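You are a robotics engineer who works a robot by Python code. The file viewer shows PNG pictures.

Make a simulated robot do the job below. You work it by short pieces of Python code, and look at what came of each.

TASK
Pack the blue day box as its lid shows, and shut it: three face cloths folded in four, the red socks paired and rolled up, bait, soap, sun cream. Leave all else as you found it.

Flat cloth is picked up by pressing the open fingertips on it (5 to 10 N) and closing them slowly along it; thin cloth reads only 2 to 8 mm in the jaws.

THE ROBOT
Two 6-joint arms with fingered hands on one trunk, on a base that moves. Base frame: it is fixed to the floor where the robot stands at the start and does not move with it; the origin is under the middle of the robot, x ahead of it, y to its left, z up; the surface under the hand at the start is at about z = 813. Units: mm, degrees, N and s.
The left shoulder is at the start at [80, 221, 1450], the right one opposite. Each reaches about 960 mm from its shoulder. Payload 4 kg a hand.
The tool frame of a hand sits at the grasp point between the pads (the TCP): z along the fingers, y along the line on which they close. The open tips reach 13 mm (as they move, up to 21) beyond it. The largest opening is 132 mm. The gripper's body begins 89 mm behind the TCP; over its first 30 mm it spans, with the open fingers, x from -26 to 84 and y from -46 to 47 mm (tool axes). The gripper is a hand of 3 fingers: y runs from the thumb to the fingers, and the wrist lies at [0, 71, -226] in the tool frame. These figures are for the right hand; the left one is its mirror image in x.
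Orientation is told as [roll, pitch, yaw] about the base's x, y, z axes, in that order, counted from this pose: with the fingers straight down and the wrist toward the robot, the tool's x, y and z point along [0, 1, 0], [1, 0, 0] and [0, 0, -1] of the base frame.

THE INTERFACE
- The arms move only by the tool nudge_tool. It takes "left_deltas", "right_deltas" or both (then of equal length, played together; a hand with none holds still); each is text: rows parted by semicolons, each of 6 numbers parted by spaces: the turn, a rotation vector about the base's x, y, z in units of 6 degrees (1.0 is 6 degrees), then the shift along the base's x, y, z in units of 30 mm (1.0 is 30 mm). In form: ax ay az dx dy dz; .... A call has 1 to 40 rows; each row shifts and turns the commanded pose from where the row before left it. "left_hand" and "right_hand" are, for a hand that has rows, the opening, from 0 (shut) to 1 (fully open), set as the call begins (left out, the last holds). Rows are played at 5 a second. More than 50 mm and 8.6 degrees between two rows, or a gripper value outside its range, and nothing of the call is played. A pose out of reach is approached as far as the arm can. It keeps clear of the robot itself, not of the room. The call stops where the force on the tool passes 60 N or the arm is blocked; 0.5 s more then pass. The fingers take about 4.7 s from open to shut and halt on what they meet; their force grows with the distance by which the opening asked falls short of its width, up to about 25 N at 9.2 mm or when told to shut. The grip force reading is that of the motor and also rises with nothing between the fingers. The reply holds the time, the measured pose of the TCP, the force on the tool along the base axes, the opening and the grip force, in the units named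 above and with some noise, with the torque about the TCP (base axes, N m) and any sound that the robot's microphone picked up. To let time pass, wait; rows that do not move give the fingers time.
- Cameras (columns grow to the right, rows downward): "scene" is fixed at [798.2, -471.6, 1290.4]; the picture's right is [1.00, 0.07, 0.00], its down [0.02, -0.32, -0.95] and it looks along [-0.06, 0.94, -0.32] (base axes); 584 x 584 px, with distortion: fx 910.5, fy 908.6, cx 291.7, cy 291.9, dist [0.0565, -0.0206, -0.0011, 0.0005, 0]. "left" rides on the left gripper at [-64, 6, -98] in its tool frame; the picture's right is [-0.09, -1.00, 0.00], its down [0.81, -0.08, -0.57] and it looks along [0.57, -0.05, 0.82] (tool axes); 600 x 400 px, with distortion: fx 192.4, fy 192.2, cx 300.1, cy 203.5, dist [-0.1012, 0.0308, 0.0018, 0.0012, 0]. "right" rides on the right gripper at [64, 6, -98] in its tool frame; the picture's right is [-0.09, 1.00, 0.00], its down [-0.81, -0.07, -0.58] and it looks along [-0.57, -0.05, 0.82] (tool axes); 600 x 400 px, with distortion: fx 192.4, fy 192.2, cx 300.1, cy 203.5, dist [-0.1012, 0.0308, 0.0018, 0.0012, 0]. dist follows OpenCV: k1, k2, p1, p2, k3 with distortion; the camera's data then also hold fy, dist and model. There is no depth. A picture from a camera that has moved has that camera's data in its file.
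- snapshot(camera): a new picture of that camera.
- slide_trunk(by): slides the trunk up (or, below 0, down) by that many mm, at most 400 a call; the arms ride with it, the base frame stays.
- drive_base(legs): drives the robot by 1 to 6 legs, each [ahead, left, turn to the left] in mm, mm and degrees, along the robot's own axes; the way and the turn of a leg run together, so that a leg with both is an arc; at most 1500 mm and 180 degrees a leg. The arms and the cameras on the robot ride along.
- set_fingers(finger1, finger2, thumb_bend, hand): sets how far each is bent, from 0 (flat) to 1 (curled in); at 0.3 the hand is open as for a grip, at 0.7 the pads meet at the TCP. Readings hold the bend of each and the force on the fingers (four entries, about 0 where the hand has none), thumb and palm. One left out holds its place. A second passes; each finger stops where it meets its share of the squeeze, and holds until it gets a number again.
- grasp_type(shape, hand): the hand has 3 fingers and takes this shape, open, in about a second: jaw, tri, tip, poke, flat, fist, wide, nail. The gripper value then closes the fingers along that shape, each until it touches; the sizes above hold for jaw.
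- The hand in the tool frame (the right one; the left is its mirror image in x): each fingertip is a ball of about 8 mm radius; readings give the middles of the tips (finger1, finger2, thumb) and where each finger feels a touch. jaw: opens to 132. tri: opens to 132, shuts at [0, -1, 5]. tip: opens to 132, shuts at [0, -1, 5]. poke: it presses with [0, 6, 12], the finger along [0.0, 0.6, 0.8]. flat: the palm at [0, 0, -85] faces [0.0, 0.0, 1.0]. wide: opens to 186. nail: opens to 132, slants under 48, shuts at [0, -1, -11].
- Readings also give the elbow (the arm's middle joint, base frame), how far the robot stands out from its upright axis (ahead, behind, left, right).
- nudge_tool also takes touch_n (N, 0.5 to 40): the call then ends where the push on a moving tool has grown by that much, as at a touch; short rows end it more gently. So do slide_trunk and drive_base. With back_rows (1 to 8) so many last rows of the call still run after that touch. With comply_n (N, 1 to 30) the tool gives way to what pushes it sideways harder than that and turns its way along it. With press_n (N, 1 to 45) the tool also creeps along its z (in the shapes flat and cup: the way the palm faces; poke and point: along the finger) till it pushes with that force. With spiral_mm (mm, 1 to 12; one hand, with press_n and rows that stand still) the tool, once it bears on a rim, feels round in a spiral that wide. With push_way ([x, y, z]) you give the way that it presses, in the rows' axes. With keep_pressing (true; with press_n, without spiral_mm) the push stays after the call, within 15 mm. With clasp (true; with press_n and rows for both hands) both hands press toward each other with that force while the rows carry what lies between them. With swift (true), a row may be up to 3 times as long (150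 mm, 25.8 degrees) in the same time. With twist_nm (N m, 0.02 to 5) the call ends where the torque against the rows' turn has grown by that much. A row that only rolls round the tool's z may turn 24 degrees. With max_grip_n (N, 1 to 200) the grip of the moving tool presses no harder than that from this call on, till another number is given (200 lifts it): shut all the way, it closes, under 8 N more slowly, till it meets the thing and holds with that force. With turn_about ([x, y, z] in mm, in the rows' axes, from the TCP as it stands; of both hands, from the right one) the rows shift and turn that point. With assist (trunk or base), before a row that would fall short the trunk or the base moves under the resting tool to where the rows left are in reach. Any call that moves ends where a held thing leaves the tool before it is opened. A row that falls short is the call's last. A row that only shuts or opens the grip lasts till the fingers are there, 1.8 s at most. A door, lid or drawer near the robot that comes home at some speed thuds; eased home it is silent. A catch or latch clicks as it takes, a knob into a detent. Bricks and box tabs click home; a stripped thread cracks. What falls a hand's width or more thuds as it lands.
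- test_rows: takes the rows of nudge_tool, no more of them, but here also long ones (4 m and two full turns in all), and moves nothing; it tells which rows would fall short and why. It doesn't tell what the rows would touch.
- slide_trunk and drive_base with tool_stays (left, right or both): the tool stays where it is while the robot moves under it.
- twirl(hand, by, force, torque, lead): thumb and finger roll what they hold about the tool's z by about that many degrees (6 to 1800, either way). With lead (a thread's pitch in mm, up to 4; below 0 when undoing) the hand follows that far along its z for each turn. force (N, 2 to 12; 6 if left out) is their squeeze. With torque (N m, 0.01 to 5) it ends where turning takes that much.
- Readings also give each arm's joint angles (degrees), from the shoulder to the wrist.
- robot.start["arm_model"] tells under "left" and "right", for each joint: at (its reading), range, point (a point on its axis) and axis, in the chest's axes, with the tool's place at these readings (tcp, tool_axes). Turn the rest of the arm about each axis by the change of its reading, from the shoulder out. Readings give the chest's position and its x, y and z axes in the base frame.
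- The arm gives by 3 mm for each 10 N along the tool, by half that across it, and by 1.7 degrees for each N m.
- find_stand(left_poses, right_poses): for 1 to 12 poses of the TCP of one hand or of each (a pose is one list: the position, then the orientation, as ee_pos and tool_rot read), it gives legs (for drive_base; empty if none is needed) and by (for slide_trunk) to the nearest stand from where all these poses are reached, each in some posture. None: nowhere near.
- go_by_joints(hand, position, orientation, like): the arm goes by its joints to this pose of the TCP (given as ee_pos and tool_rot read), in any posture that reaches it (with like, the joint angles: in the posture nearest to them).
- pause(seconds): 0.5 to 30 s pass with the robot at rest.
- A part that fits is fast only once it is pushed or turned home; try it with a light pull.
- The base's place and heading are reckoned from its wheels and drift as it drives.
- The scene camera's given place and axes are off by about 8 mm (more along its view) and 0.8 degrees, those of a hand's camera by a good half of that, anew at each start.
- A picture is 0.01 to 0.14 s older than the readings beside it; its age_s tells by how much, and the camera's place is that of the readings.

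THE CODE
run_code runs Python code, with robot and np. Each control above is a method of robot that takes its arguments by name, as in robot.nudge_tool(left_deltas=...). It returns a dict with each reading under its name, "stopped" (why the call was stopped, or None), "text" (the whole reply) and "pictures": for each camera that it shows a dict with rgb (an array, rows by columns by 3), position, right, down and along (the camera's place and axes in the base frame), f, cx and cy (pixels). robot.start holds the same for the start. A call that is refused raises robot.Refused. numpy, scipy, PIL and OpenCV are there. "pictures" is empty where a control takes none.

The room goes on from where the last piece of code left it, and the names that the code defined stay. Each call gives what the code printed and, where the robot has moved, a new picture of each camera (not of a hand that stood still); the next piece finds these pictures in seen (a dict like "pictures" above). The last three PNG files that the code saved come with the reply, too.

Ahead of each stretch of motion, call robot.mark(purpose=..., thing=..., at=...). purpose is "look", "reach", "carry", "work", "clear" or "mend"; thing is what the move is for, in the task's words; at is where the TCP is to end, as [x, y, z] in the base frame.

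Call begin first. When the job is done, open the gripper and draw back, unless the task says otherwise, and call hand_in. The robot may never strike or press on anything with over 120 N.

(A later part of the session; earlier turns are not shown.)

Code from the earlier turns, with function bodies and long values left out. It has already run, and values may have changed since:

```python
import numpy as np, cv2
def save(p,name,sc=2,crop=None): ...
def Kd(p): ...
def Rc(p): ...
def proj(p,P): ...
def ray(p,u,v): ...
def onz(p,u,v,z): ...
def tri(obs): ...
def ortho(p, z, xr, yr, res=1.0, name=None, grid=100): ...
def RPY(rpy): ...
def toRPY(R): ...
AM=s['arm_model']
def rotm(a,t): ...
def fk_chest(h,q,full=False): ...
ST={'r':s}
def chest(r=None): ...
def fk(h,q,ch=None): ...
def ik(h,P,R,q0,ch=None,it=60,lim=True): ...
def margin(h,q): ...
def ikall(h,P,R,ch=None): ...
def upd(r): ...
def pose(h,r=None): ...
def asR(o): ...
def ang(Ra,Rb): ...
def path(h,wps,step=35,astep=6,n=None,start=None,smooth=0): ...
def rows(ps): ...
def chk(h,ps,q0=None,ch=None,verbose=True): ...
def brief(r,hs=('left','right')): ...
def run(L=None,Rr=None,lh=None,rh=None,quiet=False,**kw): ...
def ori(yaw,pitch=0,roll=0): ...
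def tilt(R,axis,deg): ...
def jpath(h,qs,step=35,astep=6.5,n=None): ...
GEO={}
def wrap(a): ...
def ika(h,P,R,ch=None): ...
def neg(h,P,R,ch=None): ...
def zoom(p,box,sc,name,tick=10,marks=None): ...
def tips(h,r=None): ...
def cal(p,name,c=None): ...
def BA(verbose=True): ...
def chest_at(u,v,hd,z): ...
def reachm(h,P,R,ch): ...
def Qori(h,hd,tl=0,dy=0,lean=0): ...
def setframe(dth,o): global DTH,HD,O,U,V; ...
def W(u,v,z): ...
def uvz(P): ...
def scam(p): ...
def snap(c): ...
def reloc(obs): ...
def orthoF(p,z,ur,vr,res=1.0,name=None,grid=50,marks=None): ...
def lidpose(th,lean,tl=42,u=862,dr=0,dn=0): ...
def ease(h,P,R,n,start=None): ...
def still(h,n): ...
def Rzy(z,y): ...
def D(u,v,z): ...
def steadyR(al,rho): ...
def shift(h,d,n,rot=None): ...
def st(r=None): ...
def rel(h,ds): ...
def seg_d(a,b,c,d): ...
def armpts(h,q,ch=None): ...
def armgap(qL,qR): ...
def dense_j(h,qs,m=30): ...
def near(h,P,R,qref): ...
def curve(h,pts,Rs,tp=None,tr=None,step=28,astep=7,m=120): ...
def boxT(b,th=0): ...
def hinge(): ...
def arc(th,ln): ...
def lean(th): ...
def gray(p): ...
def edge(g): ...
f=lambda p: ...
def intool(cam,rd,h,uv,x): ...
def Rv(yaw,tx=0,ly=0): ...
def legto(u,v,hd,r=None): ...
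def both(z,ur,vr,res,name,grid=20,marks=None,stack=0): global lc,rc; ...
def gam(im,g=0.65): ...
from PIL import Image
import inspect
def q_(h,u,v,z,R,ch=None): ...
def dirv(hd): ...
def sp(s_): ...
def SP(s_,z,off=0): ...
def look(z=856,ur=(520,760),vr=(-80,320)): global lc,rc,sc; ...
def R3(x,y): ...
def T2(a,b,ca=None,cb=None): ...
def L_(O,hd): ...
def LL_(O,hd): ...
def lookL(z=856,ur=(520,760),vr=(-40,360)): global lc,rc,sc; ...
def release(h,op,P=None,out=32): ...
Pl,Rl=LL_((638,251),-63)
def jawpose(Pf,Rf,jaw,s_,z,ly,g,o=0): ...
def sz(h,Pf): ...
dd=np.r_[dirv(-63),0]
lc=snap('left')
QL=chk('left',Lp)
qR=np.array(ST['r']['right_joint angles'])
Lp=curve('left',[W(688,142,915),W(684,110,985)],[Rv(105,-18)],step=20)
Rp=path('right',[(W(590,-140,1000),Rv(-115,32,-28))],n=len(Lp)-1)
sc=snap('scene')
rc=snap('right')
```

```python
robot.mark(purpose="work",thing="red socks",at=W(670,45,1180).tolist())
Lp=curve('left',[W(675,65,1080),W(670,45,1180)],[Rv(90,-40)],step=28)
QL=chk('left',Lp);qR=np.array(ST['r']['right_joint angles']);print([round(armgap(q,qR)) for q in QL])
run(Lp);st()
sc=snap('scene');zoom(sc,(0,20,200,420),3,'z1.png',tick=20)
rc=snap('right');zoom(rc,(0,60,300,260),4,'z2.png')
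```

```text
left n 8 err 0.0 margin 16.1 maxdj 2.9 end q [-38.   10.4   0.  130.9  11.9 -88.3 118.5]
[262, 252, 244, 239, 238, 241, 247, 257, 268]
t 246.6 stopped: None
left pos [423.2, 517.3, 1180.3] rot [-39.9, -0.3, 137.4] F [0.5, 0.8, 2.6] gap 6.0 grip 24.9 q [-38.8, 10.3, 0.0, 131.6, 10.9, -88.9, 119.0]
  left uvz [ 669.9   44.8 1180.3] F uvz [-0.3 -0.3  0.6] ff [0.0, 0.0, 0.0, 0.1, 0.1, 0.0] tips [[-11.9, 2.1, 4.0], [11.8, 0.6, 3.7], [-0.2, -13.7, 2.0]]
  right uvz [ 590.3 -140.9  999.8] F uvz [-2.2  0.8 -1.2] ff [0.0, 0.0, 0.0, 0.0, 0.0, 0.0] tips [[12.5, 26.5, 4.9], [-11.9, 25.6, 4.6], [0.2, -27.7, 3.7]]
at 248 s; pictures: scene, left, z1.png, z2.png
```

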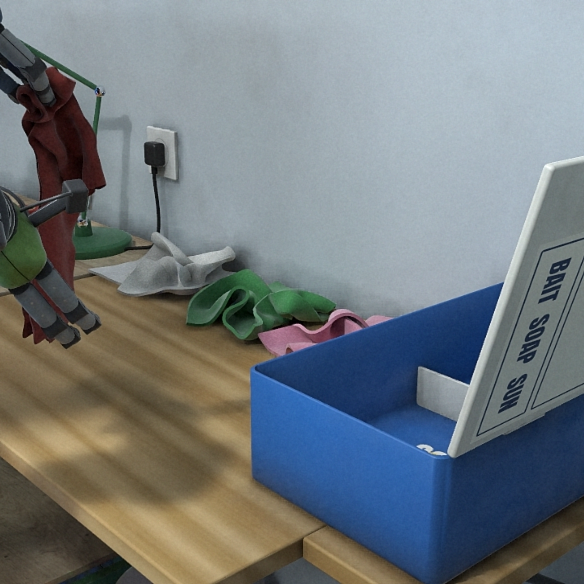

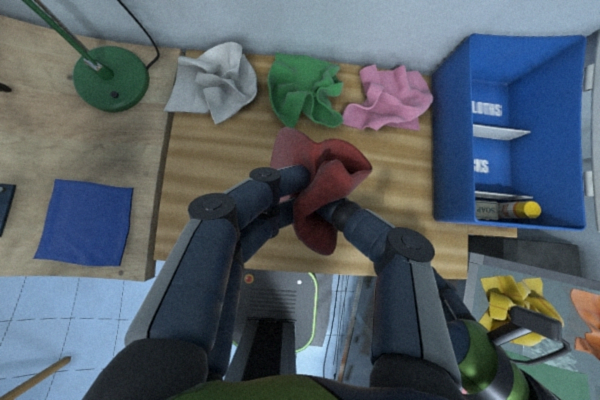

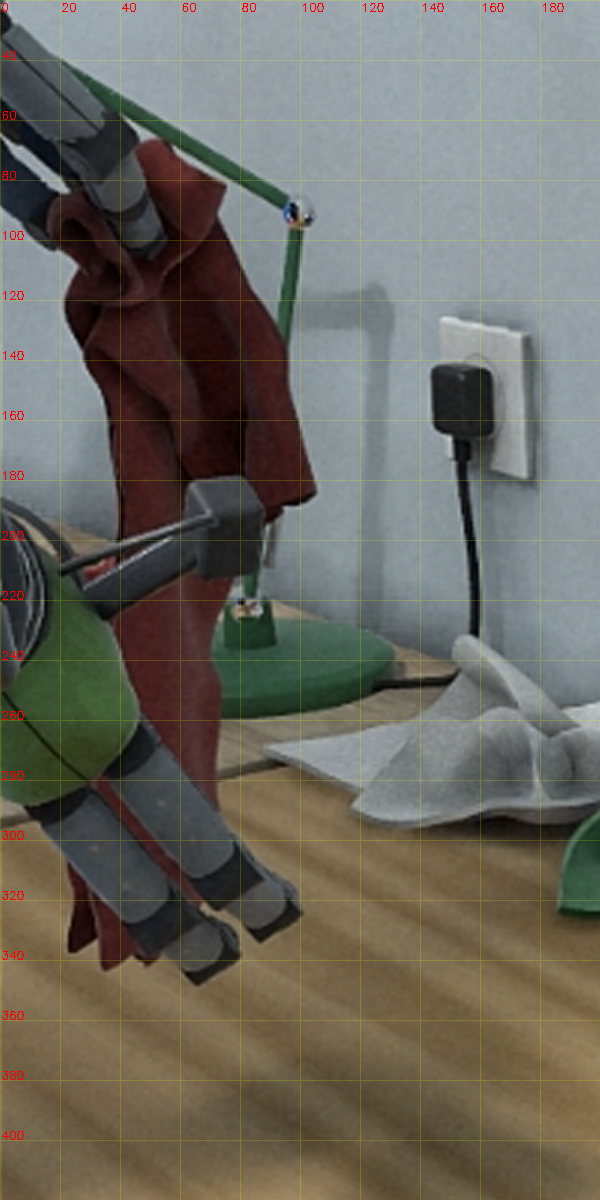

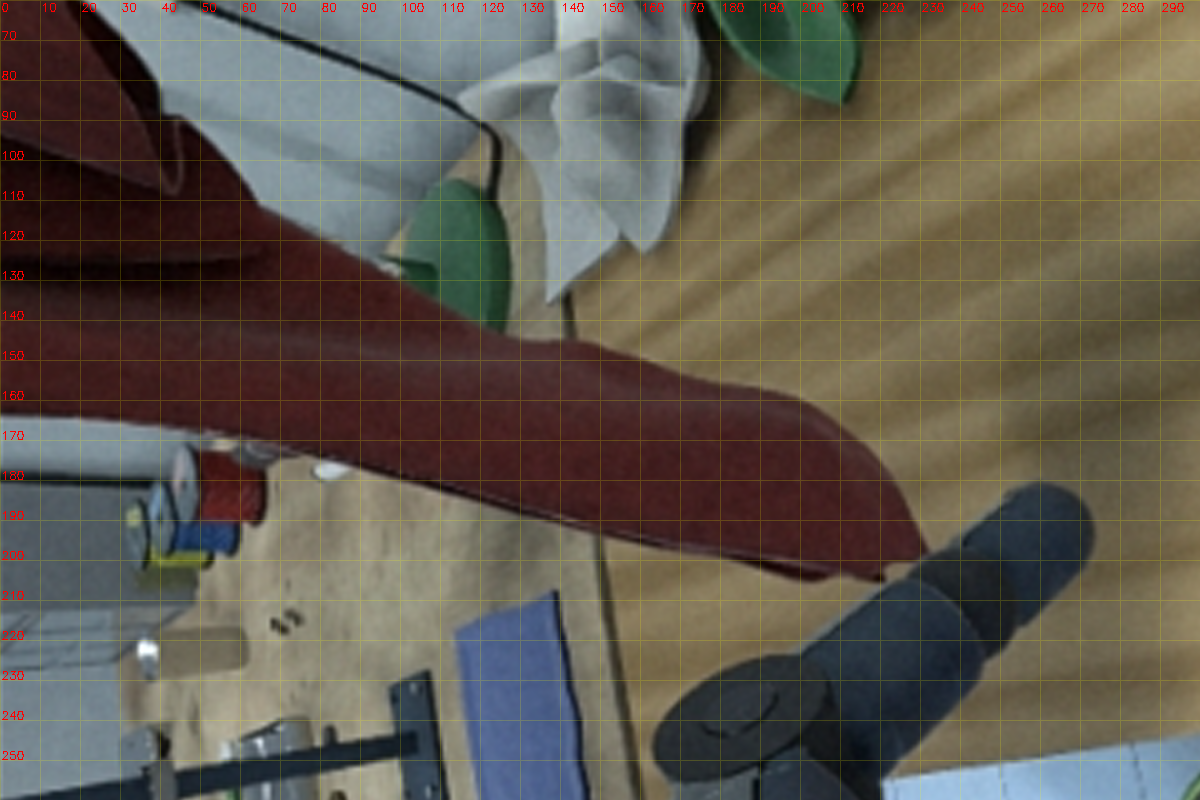

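```python
robot.mark(purpose="work",thing="red socks",at=W(680,270,925).tolist())
Lp=curve('left',[W(676,48,1135),W(682,100,1075),W(684,190,995),W(680,270,925)],[Rv(92,-38),Rv(112,-22)],tr=[0,0.45,1],step=24)
QL=chk('left',Lp)
run(Lp);st()
sc=snap('scene');zoom(sc,(0,220,160,420),5,'z1.png')
both(853,(560,820),(-40,360),0.5,'o.png')
```

```text
left n 15 err 0.0 margin 16.1 maxdj 4.0 end q [ -4.7  -8.3   0.  111.1  28.8 -68.2 106.1]
t 251.3 stopped: None
left pos [264.4, 677.1, 924.6] rot [-22.3, -0.1, 159.1] F [0.5, 1.1, 2.8] gap 6.0 grip 24.8 q [-5.1, -9.1, 0.0, 112.1, 28.4, -67.8, 106.2]
  left uvz [679.4 269.9 924.6] F uvz [-0.1 -0.1  0.8] ff [0.0, 0.0, 0.0, 0.1, 0.1, 0.0] tips [[-11.9, 2.1, 4.0], [11.8, 0.6, 3.7], [-0.2, -13.7, 2.0]]
  right uvz [ 590.4 -140.3  999.9] F uvz [-2.2  0.6 -1.2] ff [0.0, 0.0, 0.0, 0.0, 0.0, 0.1] tips [[12.5, 26.5, 4.9], [-11.9, 25.6, 4.6], [0.2, -27.7, 3.7]]
at 251 s; pictures: scene, left, z1.png, o.png
```

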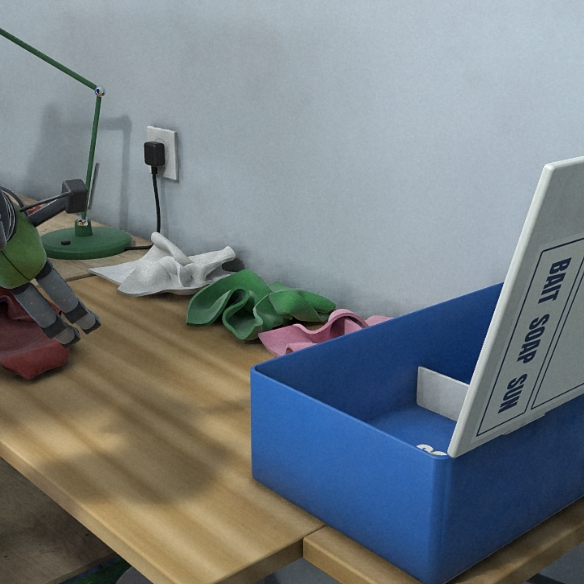

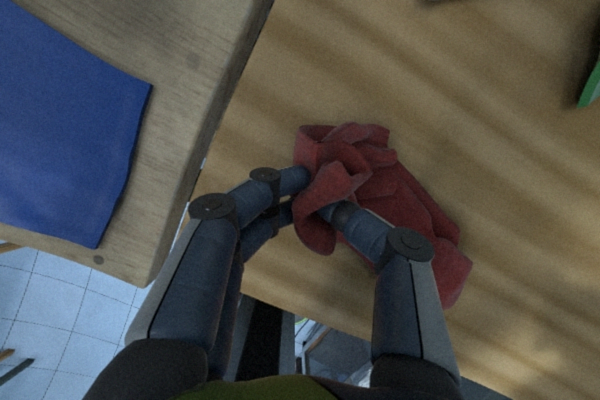

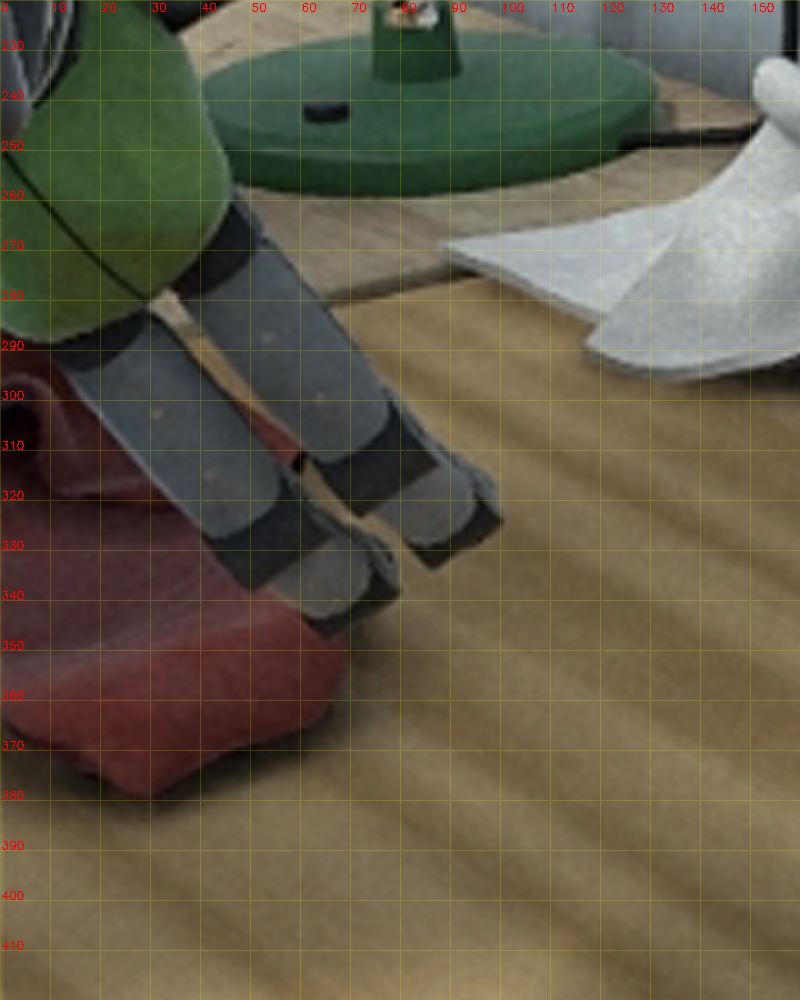

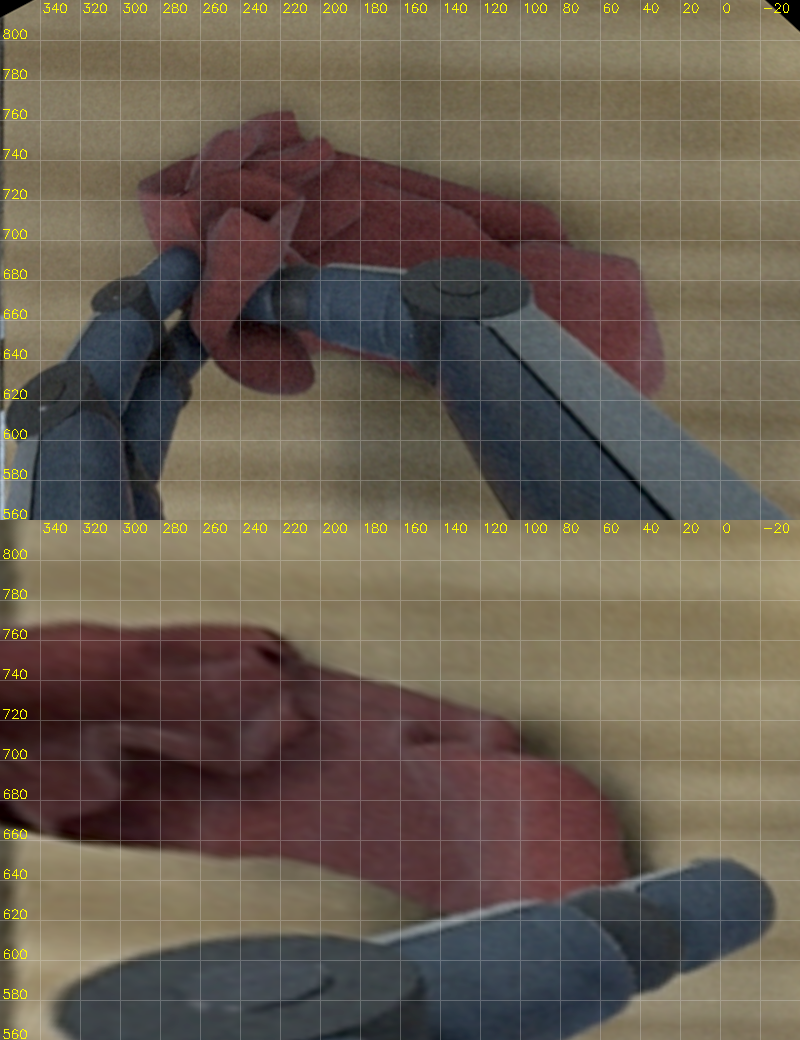

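```python
Pl,Rl=LL_((700,240),-102)
robot.mark(purpose="work",thing="red socks",at=Pl(66,888).tolist())
Lp=curve('left',[Pl(3,926,-6),Pl(42,910,-2),Pl(66,889)],[Rl(48)],step=14,astep=6.5)
QL=chk('left',Lp);print([round(armgap(q,qR)) for q in QL])
run(Lp);st()
lookL(853,(560,820),(-40,360))
zoom(rc,(100,120,300,260),6,'z1.png')
```

```text
left n 9 err 0.0 margin 21.2 maxdj 7.2 end q [-33.7  17.7   0.   73.   -7.3 -93.8 111.3]
[382, 383, 366, 350, 332, 314, 295, 275, 253, 229]
t 253.8 stopped: None
left pos [338.6, 617.7, 889.4] rot [-0.3, -47.8, 125.6] F [-0.1, 0.0, 0.8] gap 5.8 grip 25.2 q [-34.0, 16.9, 0.0, 74.7, -7.4, -94.2, 111.7]
  left uvz [686.1 175.1 889.4] F uvz [-1.3 -0.4 -1.2] ff [0.1, 0.0, 0.1, 0.0, 0.0, 0.1] tips [[-12.0, 1.6, 5.7], [12.1, 1.8, 4.4], [0.1, -13.0, 1.0]]
  right uvz [ 590.2 -141.   999.8] F uvz [-3.3  0.1 -1.4] ff [0.0, 0.0, 0.0, 0.0, 0.1, 0.0] tips [[12.5, 26.5, 4.9], [-11.9, 25.6, 4.6], [0.2, -27.7, 3.7]]
at 254 s; pictures: scene, left, l.png, o.png, z1.png
```

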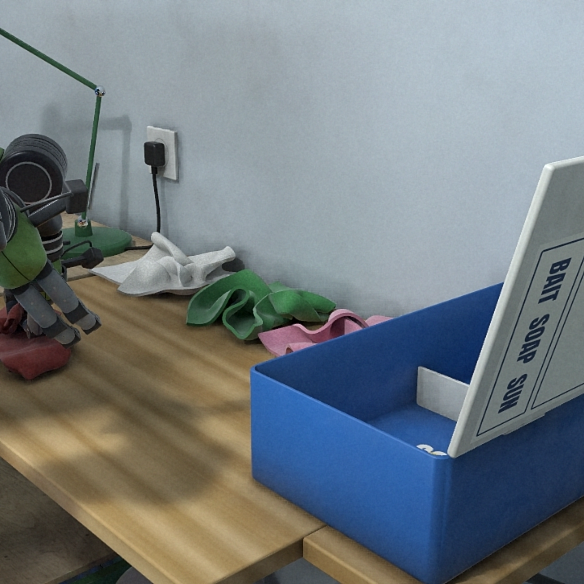

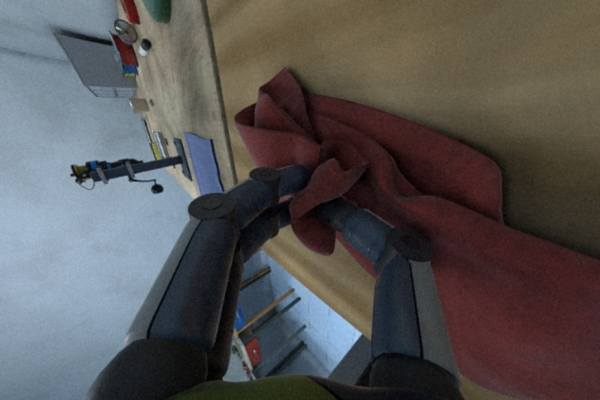

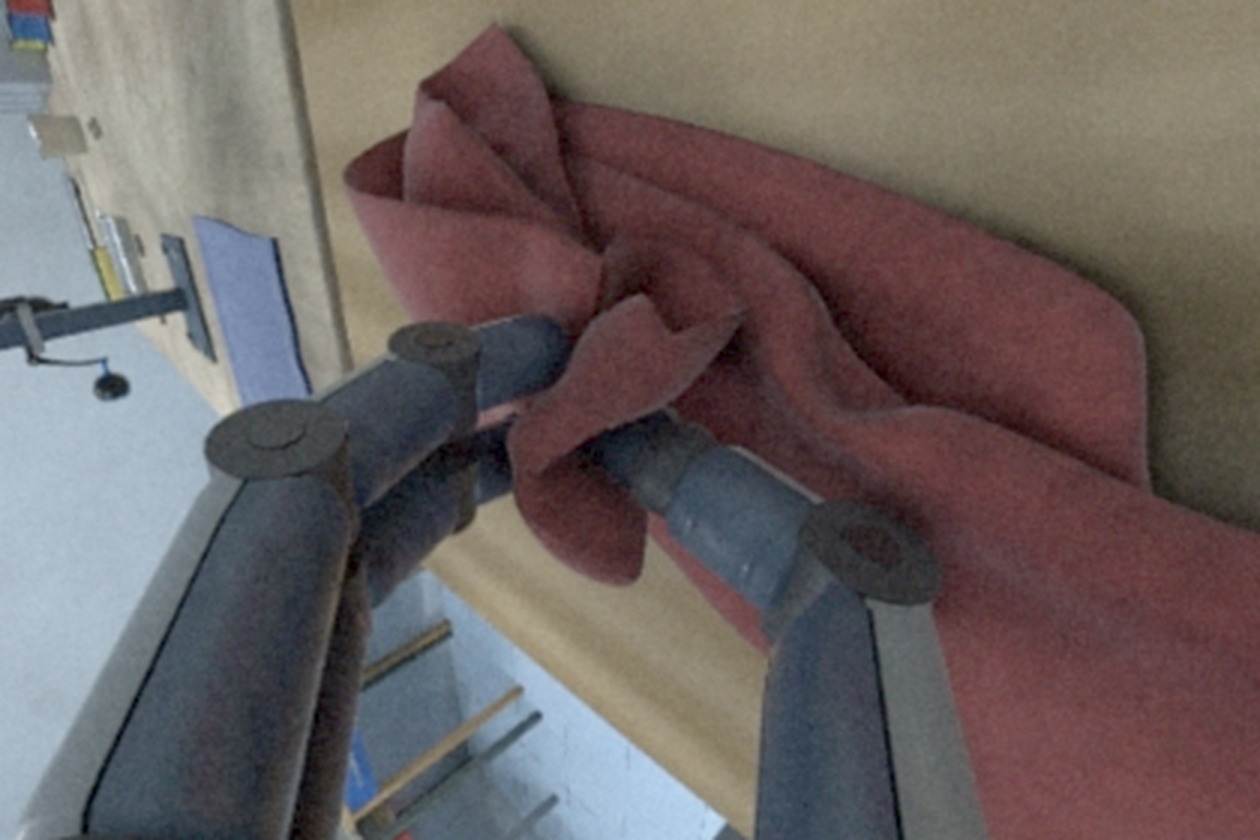

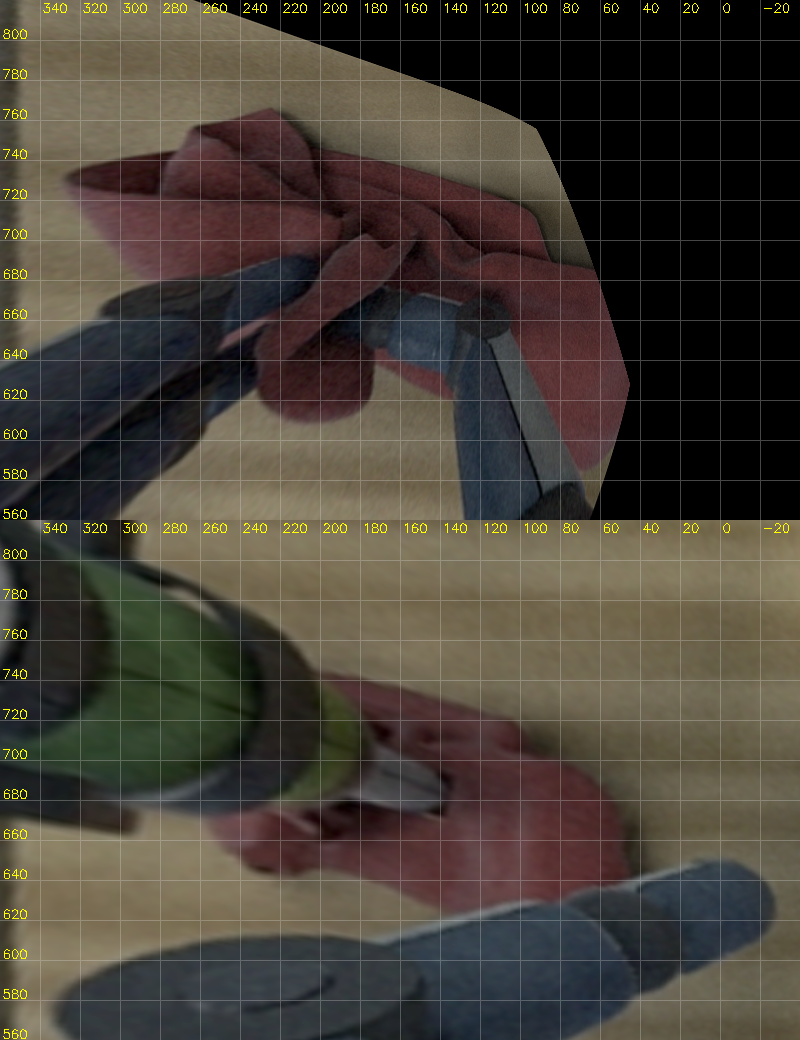

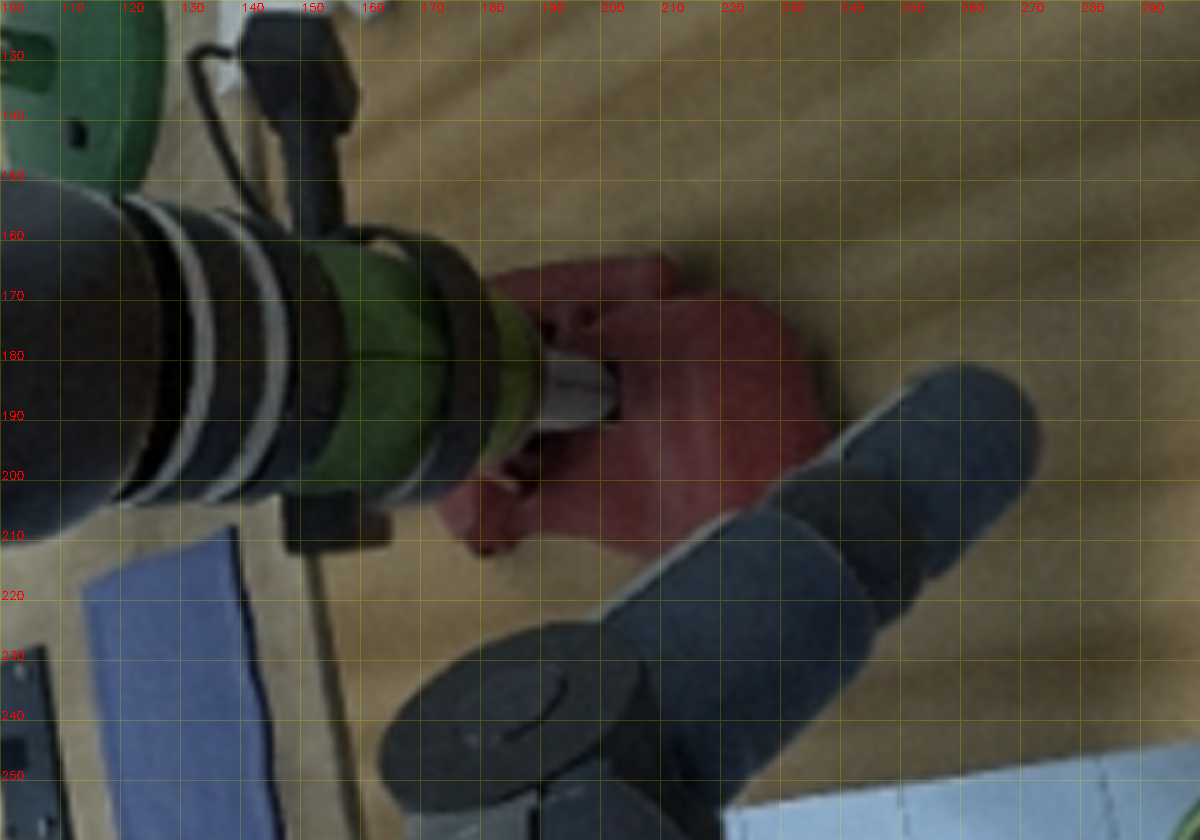

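```python
robot.mark(purpose="work",thing="red socks",at=Pl(18,886,6).tolist())
Lp=curve('left',[Pl(45,893,3),Pl(18,886,6)],[Rl(45)],step=13,astep=6.5)
run(Lp,quiet=True);st()
lookL(860,(560,820),(-40,360))
zoom(rc,(100,120,300,260),6,'z1.png')
```

```text
left uvz [702.4 221.  886.2] F uvz [-1.6 -1.2 -1.3] ff [0.1, 0.0, 0.1, 0.1, 0.0, 0.1] tips [[-11.6, 1.7, 3.8], [12.1, 1.8, 4.4], [0.1, -13.0, 1.0]]
  right uvz [ 590.1 -140.3 1000. ] F uvz [-3.4  0.6 -1.4] ff [0.0, 0.1, 0.0, 0.0, 0.0, 0.0] tips [[12.5, 26.5, 4.9], [-11.9, 25.6, 4.6], [0.2, -27.7, 3.7]]
at 255 s; pictures: scene, left, l.png, o.png, z1.png
```

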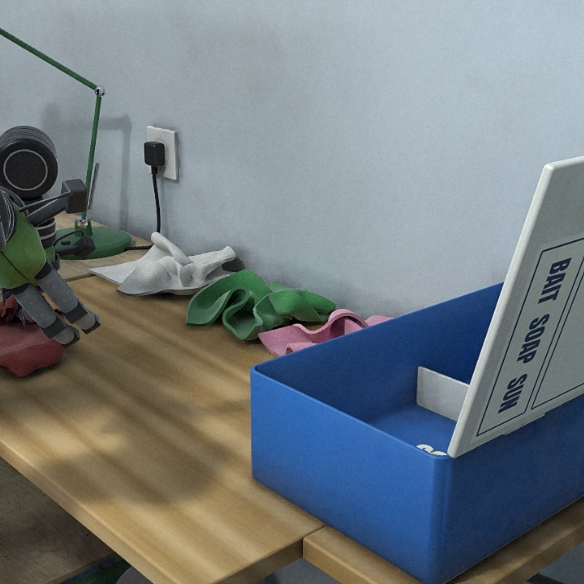

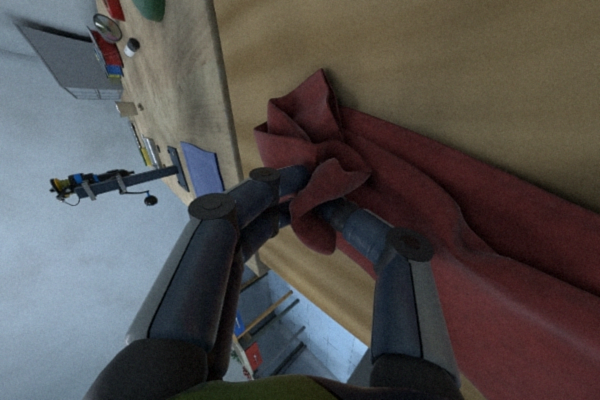

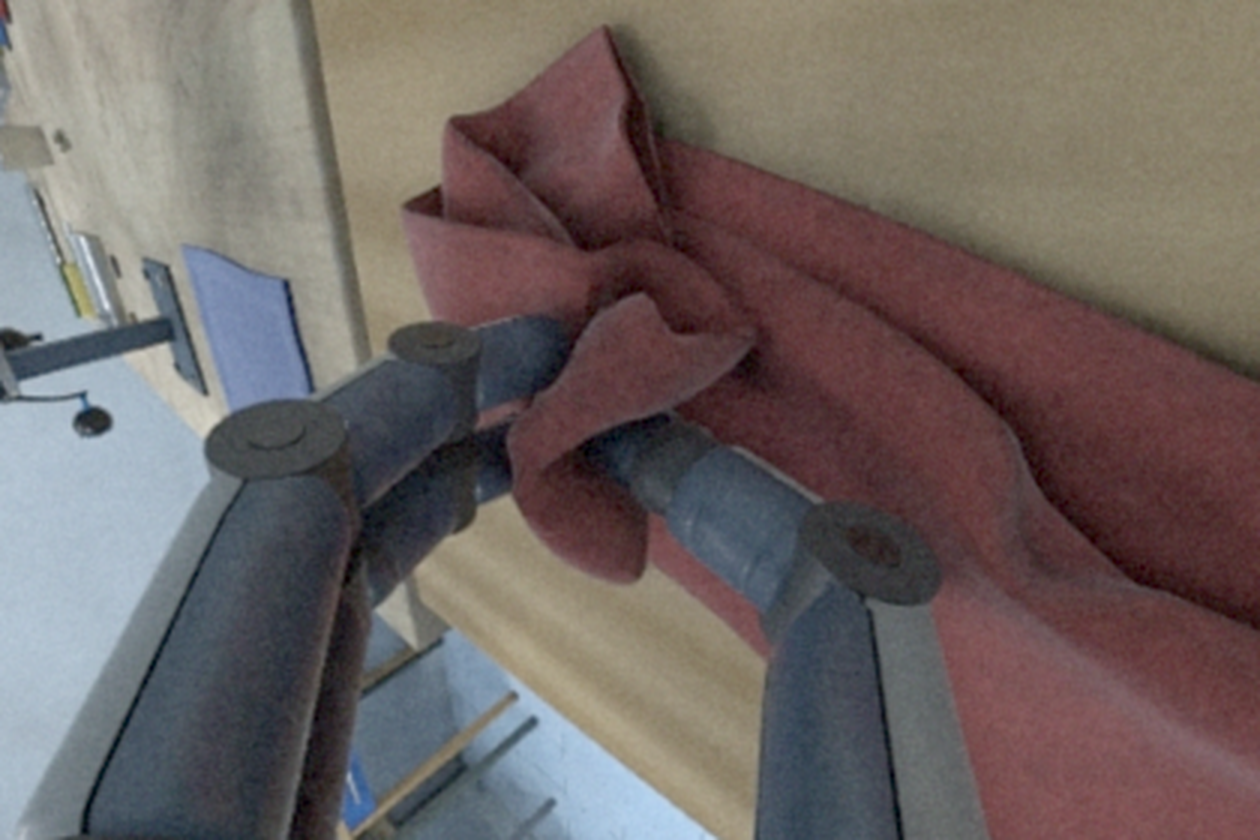

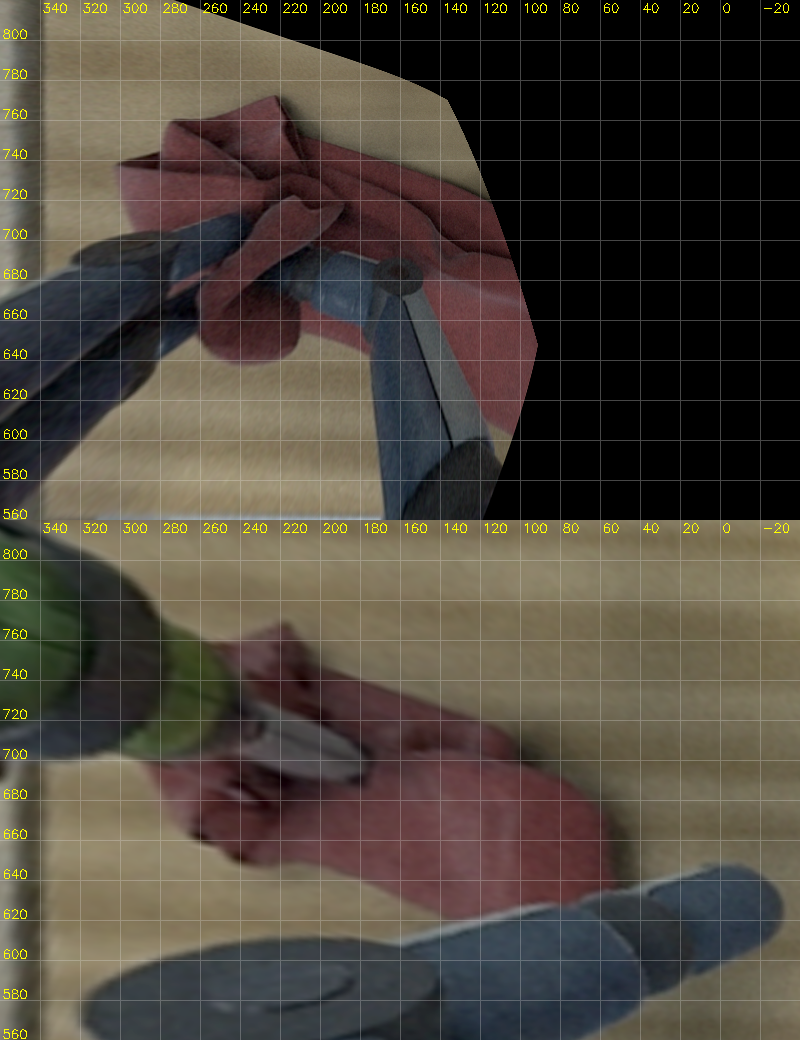

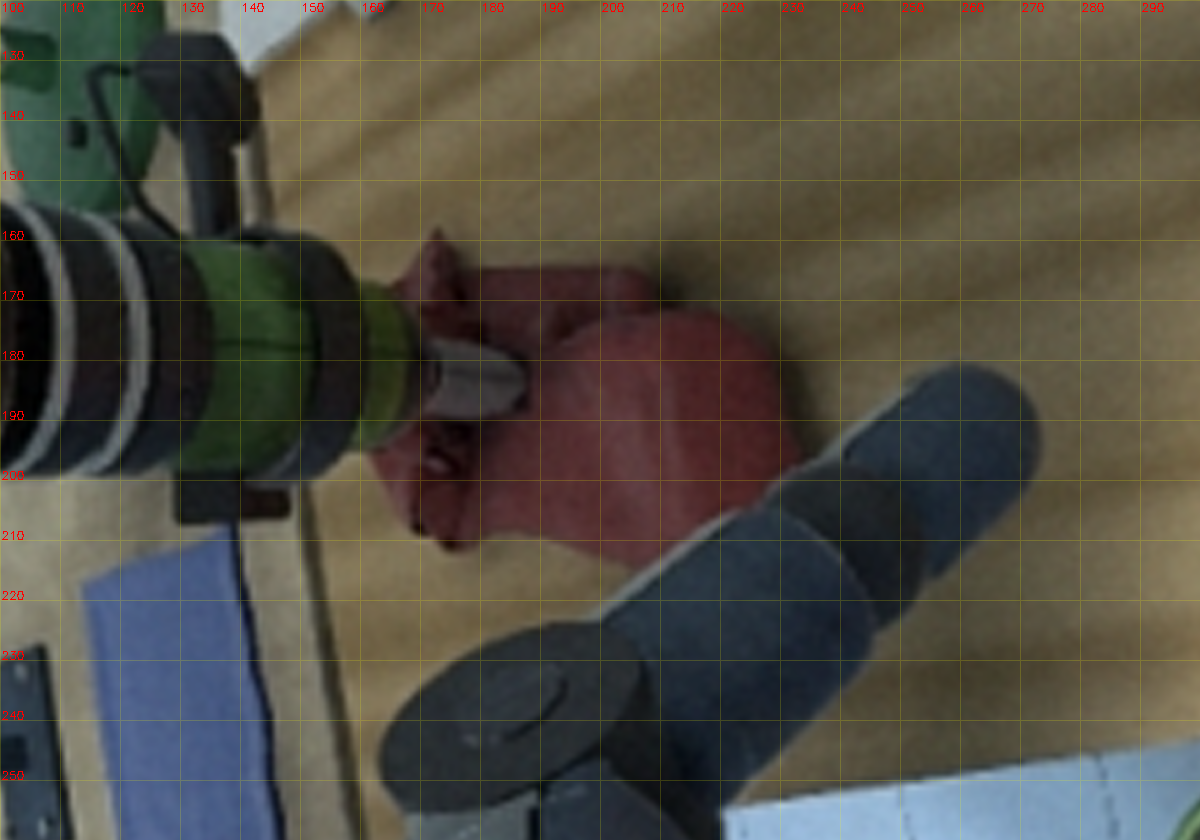

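```python
release('left',0.2,out=36)
Lp=curve('left',[Pl(38,940,4),Pl(5,948,2),Pl(-22,938,0)],[Rl(0)],step=16,astep=7)
run(Lp,lh=0.3);st()
lookL(860,(560,820),(-40,360))
zoom(rc,(100,120,300,260),6,'z1.png')
```

```text
t 259.1 stopped: None
left pos [287.8, 691.1, 938.5] rot [0.0, 0.2, 125.2] F [0.8, 1.0, 0.6] gap 39.5 grip 0.1 q [0.0, 13.5, 0.0, 91.3, 41.8, -108.9, 90.5]
  left uvz [705.5 262.2 938.5] F uvz [ 0.1 -0.4 -1.4] ff [0.0, 0.0, 0.0, 0.0, 0.1, 0.0] tips [[-12.1, 28.2, 4.8], [11.9, 27.8, 5.5], [-0.5, -29.6, 4.2]]
  right uvz [ 590.1 -139.6 1000.1] F uvz [-3.1  0.4 -1.2] ff [0.1, 0.0, 0.0, 0.1, 0.0, 0.0] tips [[12.5, 26.5, 4.9], [-11.9, 25.6, 4.6], [0.2, -27.7, 3.7]]
at 259 s; pictures: scene, left, l.png, o.png, z1.png
```

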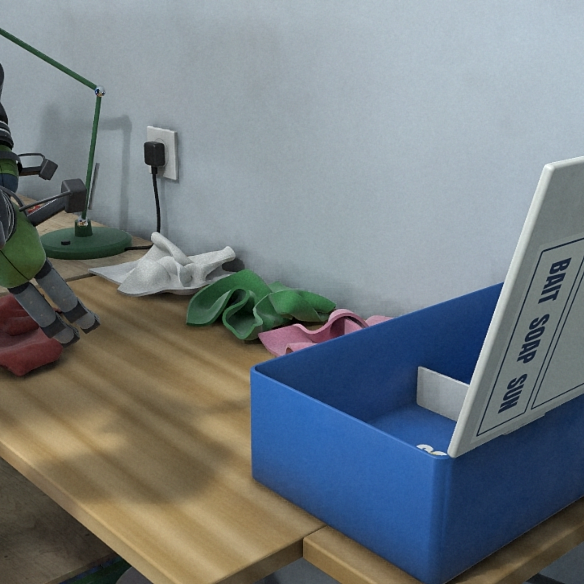

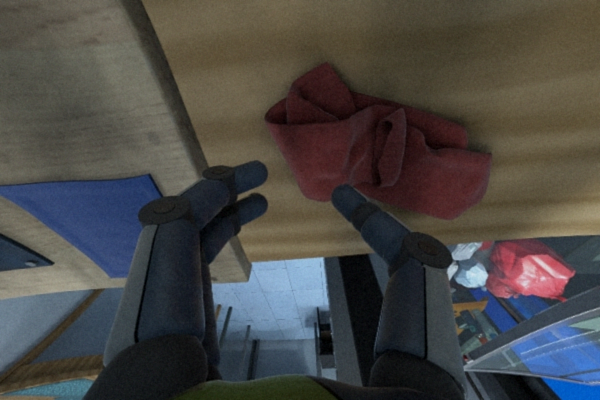

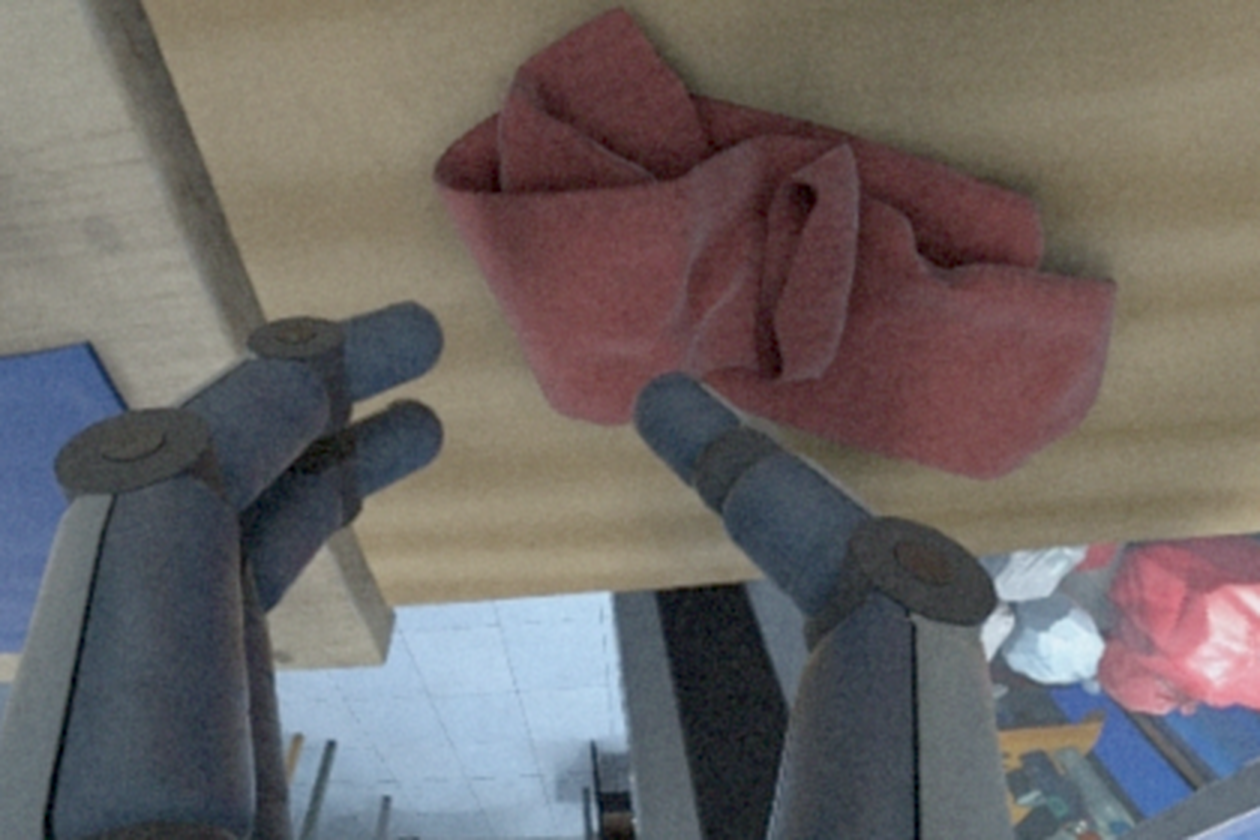

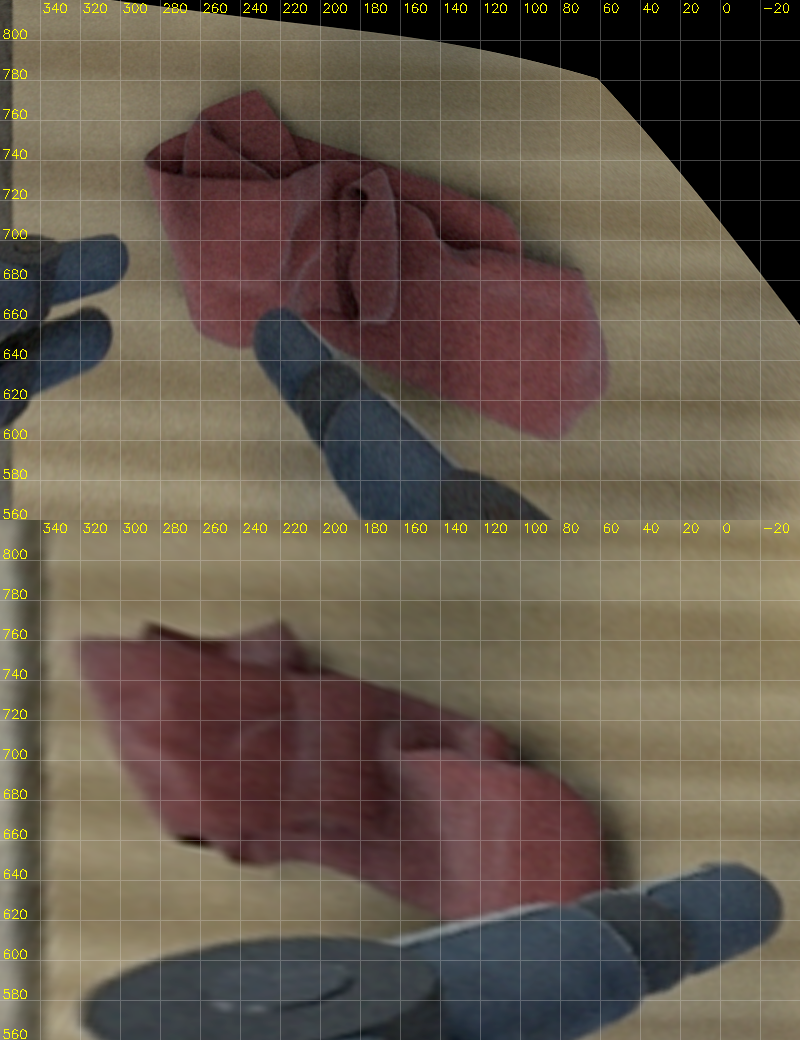

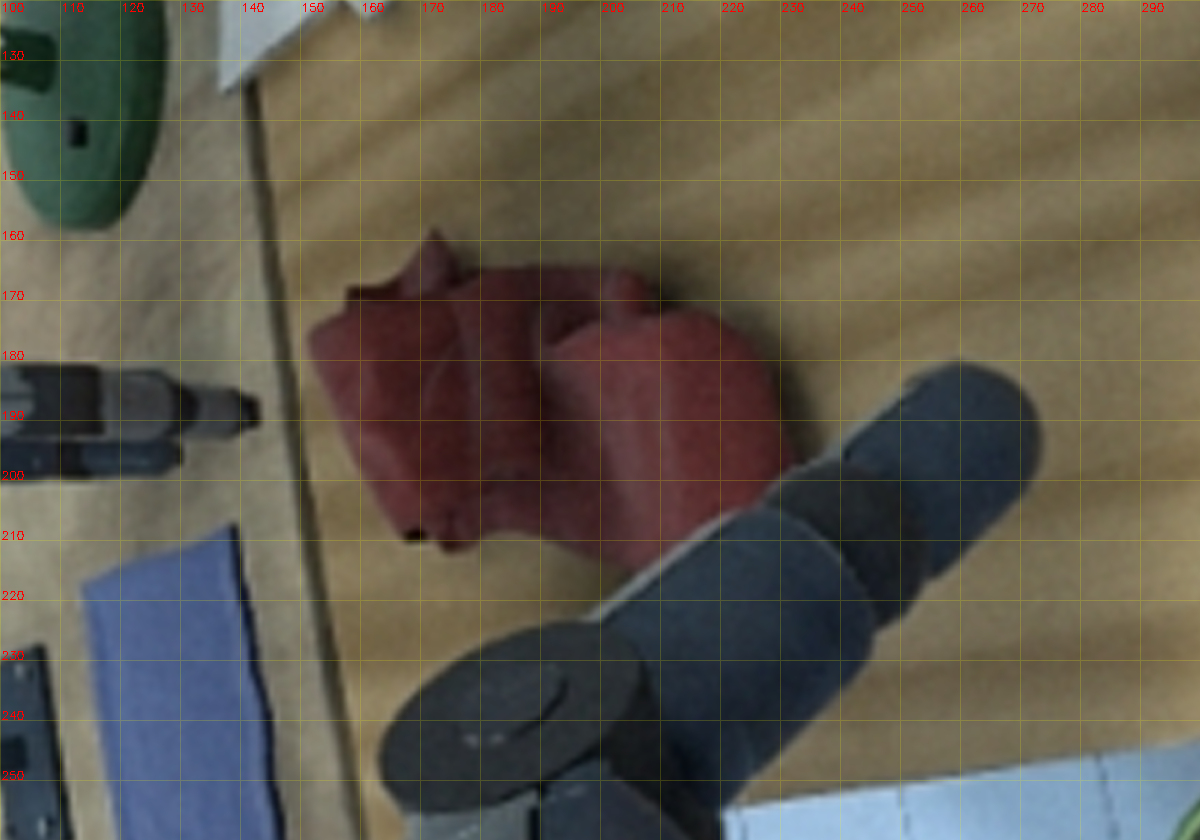

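```python
for h_ in('left','right'):
    A_=AM[h_];print(h_,{k:np.array(v).round(2).tolist() for k,v in A_.items()})
    g_=GEO[h_];print({k:np.round(v,2).tolist() for k,v in g_.items()})
    print('j7 axis in tool',g_['R'].T@g_['axs'][5],'wrist in tool',g_['wt'])
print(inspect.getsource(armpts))
print(ST['r'].keys())
print(ST['r']['text'])
```

```text
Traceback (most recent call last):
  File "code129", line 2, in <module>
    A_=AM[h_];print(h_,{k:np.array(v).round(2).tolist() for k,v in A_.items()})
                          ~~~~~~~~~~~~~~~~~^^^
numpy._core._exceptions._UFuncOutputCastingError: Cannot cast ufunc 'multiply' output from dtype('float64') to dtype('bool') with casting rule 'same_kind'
at 259 s; pictures: none, as the robot has not moved
```

```python
np.set_printoptions(precision=2,suppress=True)
for h_ in('left','right'):
    print(h_,AM[h_])
    g_=GEO[h_];print(g_)
    print('j7 axis in tool',g_['R'].T@g_['axs'][5],'wrist in tool',g_['wt'])
np.set_printoptions(precision=1,suppress=True)
print(ST['r']['text'])
```

```text
left {'at': [0.0, 37.2, 0.0, 67.19, 0.0, -115.55, 0.01], 'range': [[-107.0, 107.0], [-66.0, 124.0], [0.0, 0.0], [2.0, 147.0], [-164.0, 164.0], [-115.0, 115.0], [-172.0, 172.0]], 'point': [[73.9, 219.9, 104.2], [74.3, 220.0, 0.6], [142.7, 220.0, -88.8], [332.3, 220.1, -274.2], [447.8, 220.1, -283.3], [672.8, 220.1, -224.6], [659.6, 220.2, -293.3]], 'axis': [[-0.0039, -0.0006, 1.0], [0.0, -1.0, -0.0006], [0.0, 0.0, 0.0], [0.0, -1.0, -0.0006], [-0.9676, 0.0001, -0.2524], [0.0, -1.0, -0.0005], [0.1897, -0.0005, 0.9818]], 'slides': [False, False, False, False, False, False, False], 'tcp': [720.6, 220.3, -456.1], 'tool_axes': [[-0.0001, 1.0, 0.0006], [0.8741, -0.0002, 0.4858], [0.4858, 0.0005, -0.8741]]}
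{'sh': array([ 74.3, 220. ,   0.6]), 'el': array([ 113.66,  220.16, -374.27]), 'W': array([  77.08,  220.4 , -716.42]), 'wt': array([  -0.06,   70.68, -225.58]), 'axs': [array([-0., -0.,  1.]), array([ 0., -1., -0.]), array([ 0., -1., -0.]), array([-0., -0.,  1.]), array([ 0., -1., -0.]), array([-0., -0.,  1.])], 'R': array([[-0.  ,  0.76,  0.65],
       [ 1.  , -0.  ,  0.  ],
       [ 0.  ,  0.65, -0.76]])}
j7 axis in tool [ 0.    0.64 -0.77] wrist in tool [  -0.06   70.68 -225.58]
right {'at': [-16.21, 65.53, 0.0, 11.28, 11.35, -115.03, 17.4], 'range': [[-107.0, 107.0], [-66.0, 124.0], [0.0, 0.0], [2.0, 147.0], [-164.0, 164.0], [-115.0, 115.0], [-172.0, 172.0]], 'point': [[73.9, -221.7, 103.9], [74.3, -221.7, 0.3], [172.8, -193.1, -45.9], [417.6, -121.9, -119.1], [511.8, -94.6, -180.6], [729.5, -31.3, -232.8], [684.9, -31.3, -286.7]], 'axis': [[0.0039, 0.0006, -1.0], [0.2792, -0.9602, 0.0005], [0.0, 0.0, 0.0], [0.2792, -0.9602, 0.0005], [0.9358, 0.2719, -0.2243], [0.2313, -0.9539, -0.1913], [-0.637, 0.0001, -0.7708]], 'slides': [False, False, False, False, False, False, False], 'tcp': [660.5, -31.2, -458.9], 'tool_axes': [[-0.0008, 1.0, 0.0008], [1.0, 0.0008, 0.0075], [0.0075, 0.0008, -1.0]]}
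{'sh': array([  74.28, -221.7 ,    0.3 ]), 'el': array([ 113.69, -221.43, -374.56]), 'W': array([  77.09, -221.25, -716.73]), 'wt': array([   0.01,   70.7 , -225.58]), 'axs': [array([ 0.,  0., -1.]), array([ 0., -1., -0.]), array([ 0., -1., -0.]), array([ 0.,  0., -1.]), array([ 0., -1., -0.]), array([ 0.,  0., -1.])], 'R': array([[ 0.  ,  0.76,  0.65],
       [ 1.  , -0.  ,  0.  ],
       [ 0.  ,  0.65, -0.76]])}
j7 axis in tool [-0.   -0.64  0.77] wrist in tool [   0.01   70.7  -225.58]
time: 259.1
left_ee_pos: [287.8, 691.1, 938.5]
left_tool_rot: [0.0, 0.2, 125.2]
left_force: [0.8, 1.0, 0.6]
left_moment: [-0.17, 0.12, -0.04]
left_finger_gap: 39.5
left_grip_force: 0.1
left_shape: jaw
left_bend: [0.58, 0.58, 0.58]
left_finger forces: [0.0, 0.0, 0.0, 0.0, 0.1, 0.0]
left_fingertips: [[-12.1, 28.2, 4.8], [11.9, 27.8, 5.5], [-0.5, -29.6, 4.2]]
left_joint angles: [0.0, 13.5, 0.0, 91.3, 41.8, -108.9, 90.5]
left_elbow: [15.0, 498.0, 1115.0]
right_ee_pos: [504.4, 333.5, 1000.1]
right_tool_rot: [35.1, 23.2, -51.9]
right_force: [-1.8, -2.8, -0.4]
right_moment: [0.35, -0.24, -0.06]
right_finger_gap: 35.2
right_grip_force: 0.1
right_shape: jaw
right_bend: [0.59, 0.59, 0.59]
right_finger forces: [0.1, 0.0, 0.0, 0.1, 0.0, 0.0]
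right_fingertips: [[12.5, 26.5, 4.9], [-11.9, 25.6, 4.6], [0.2, -27.7, 3.7]]
right_joint angles: [38.3, -22.6, 0.0, 124.4, 71.9, -95.0, 66.8]
right_elbow: [148.0, 90.0, 1110.0]
left joints allow a turn about the tool's z of: [10.0, -80.0]
trunk travel left (down, up): [-723.0, 117.0]
robot x, y, heading: [37.3, 198.5, 47.4]
stands out: [620.0, 290.0, 290.0, 430.0]
chest position: [40.2, 199.8, 1470.3]
chest axes: [[0.6778, 0.7352, -0.0018], [-0.7352, 0.6778, -0.0002], [0.001, 0.0015, 1.0]]
at 259 s; pictures: none, as the robot has not moved
```

```python
Pl,Rl=LL_((663,110),-110)
robot.mark(purpose="mend",thing="red socks",at=Pl(0,867).tolist())
Lp=curve('left',[Pl(-70,932),Pl(-10,915),Pl(0,893)],[Rl(0)],step=26)
QL=chk('left',Lp);print([round(armgap(q,qR)) for q in QL])
run(Lp,lh=0.27,quiet=True);st()
lookL(856,(560,820),(-40,360))
zoom(sc,(0,280,140,420),6,'z1.png')
```

```text
left n 7 err 0.0 margin 6.3 maxdj 3.8 end q [-19.6  12.5   0.   84.7  40.3 -95.9  94.3]
[420, 395, 370, 345, 320, 296, 273, 262]
  left uvz [662.3 109.4 892.5] F uvz [-0.2 -0.1 -1.2] ff [0.0, 0.1, 0.1, 0.0, 0.0, 0.0] tips [[-12.0, 24.6, 5.9], [11.7, 26.6, 5.7], [-0.4, -28.1, 4.3]]
  right uvz [ 590.1 -140.3 1000. ] F uvz [-3.1  0.4 -0.9] ff [0.1, 0.1, 0.1, 0.0, 0.0, 0.1] tips [[12.5, 26.5, 4.9], [-11.9, 25.6, 4.6], [0.2, -27.7, 3.7]]
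at 261 s; pictures: scene, left, l.png, o.png, z1.png
```

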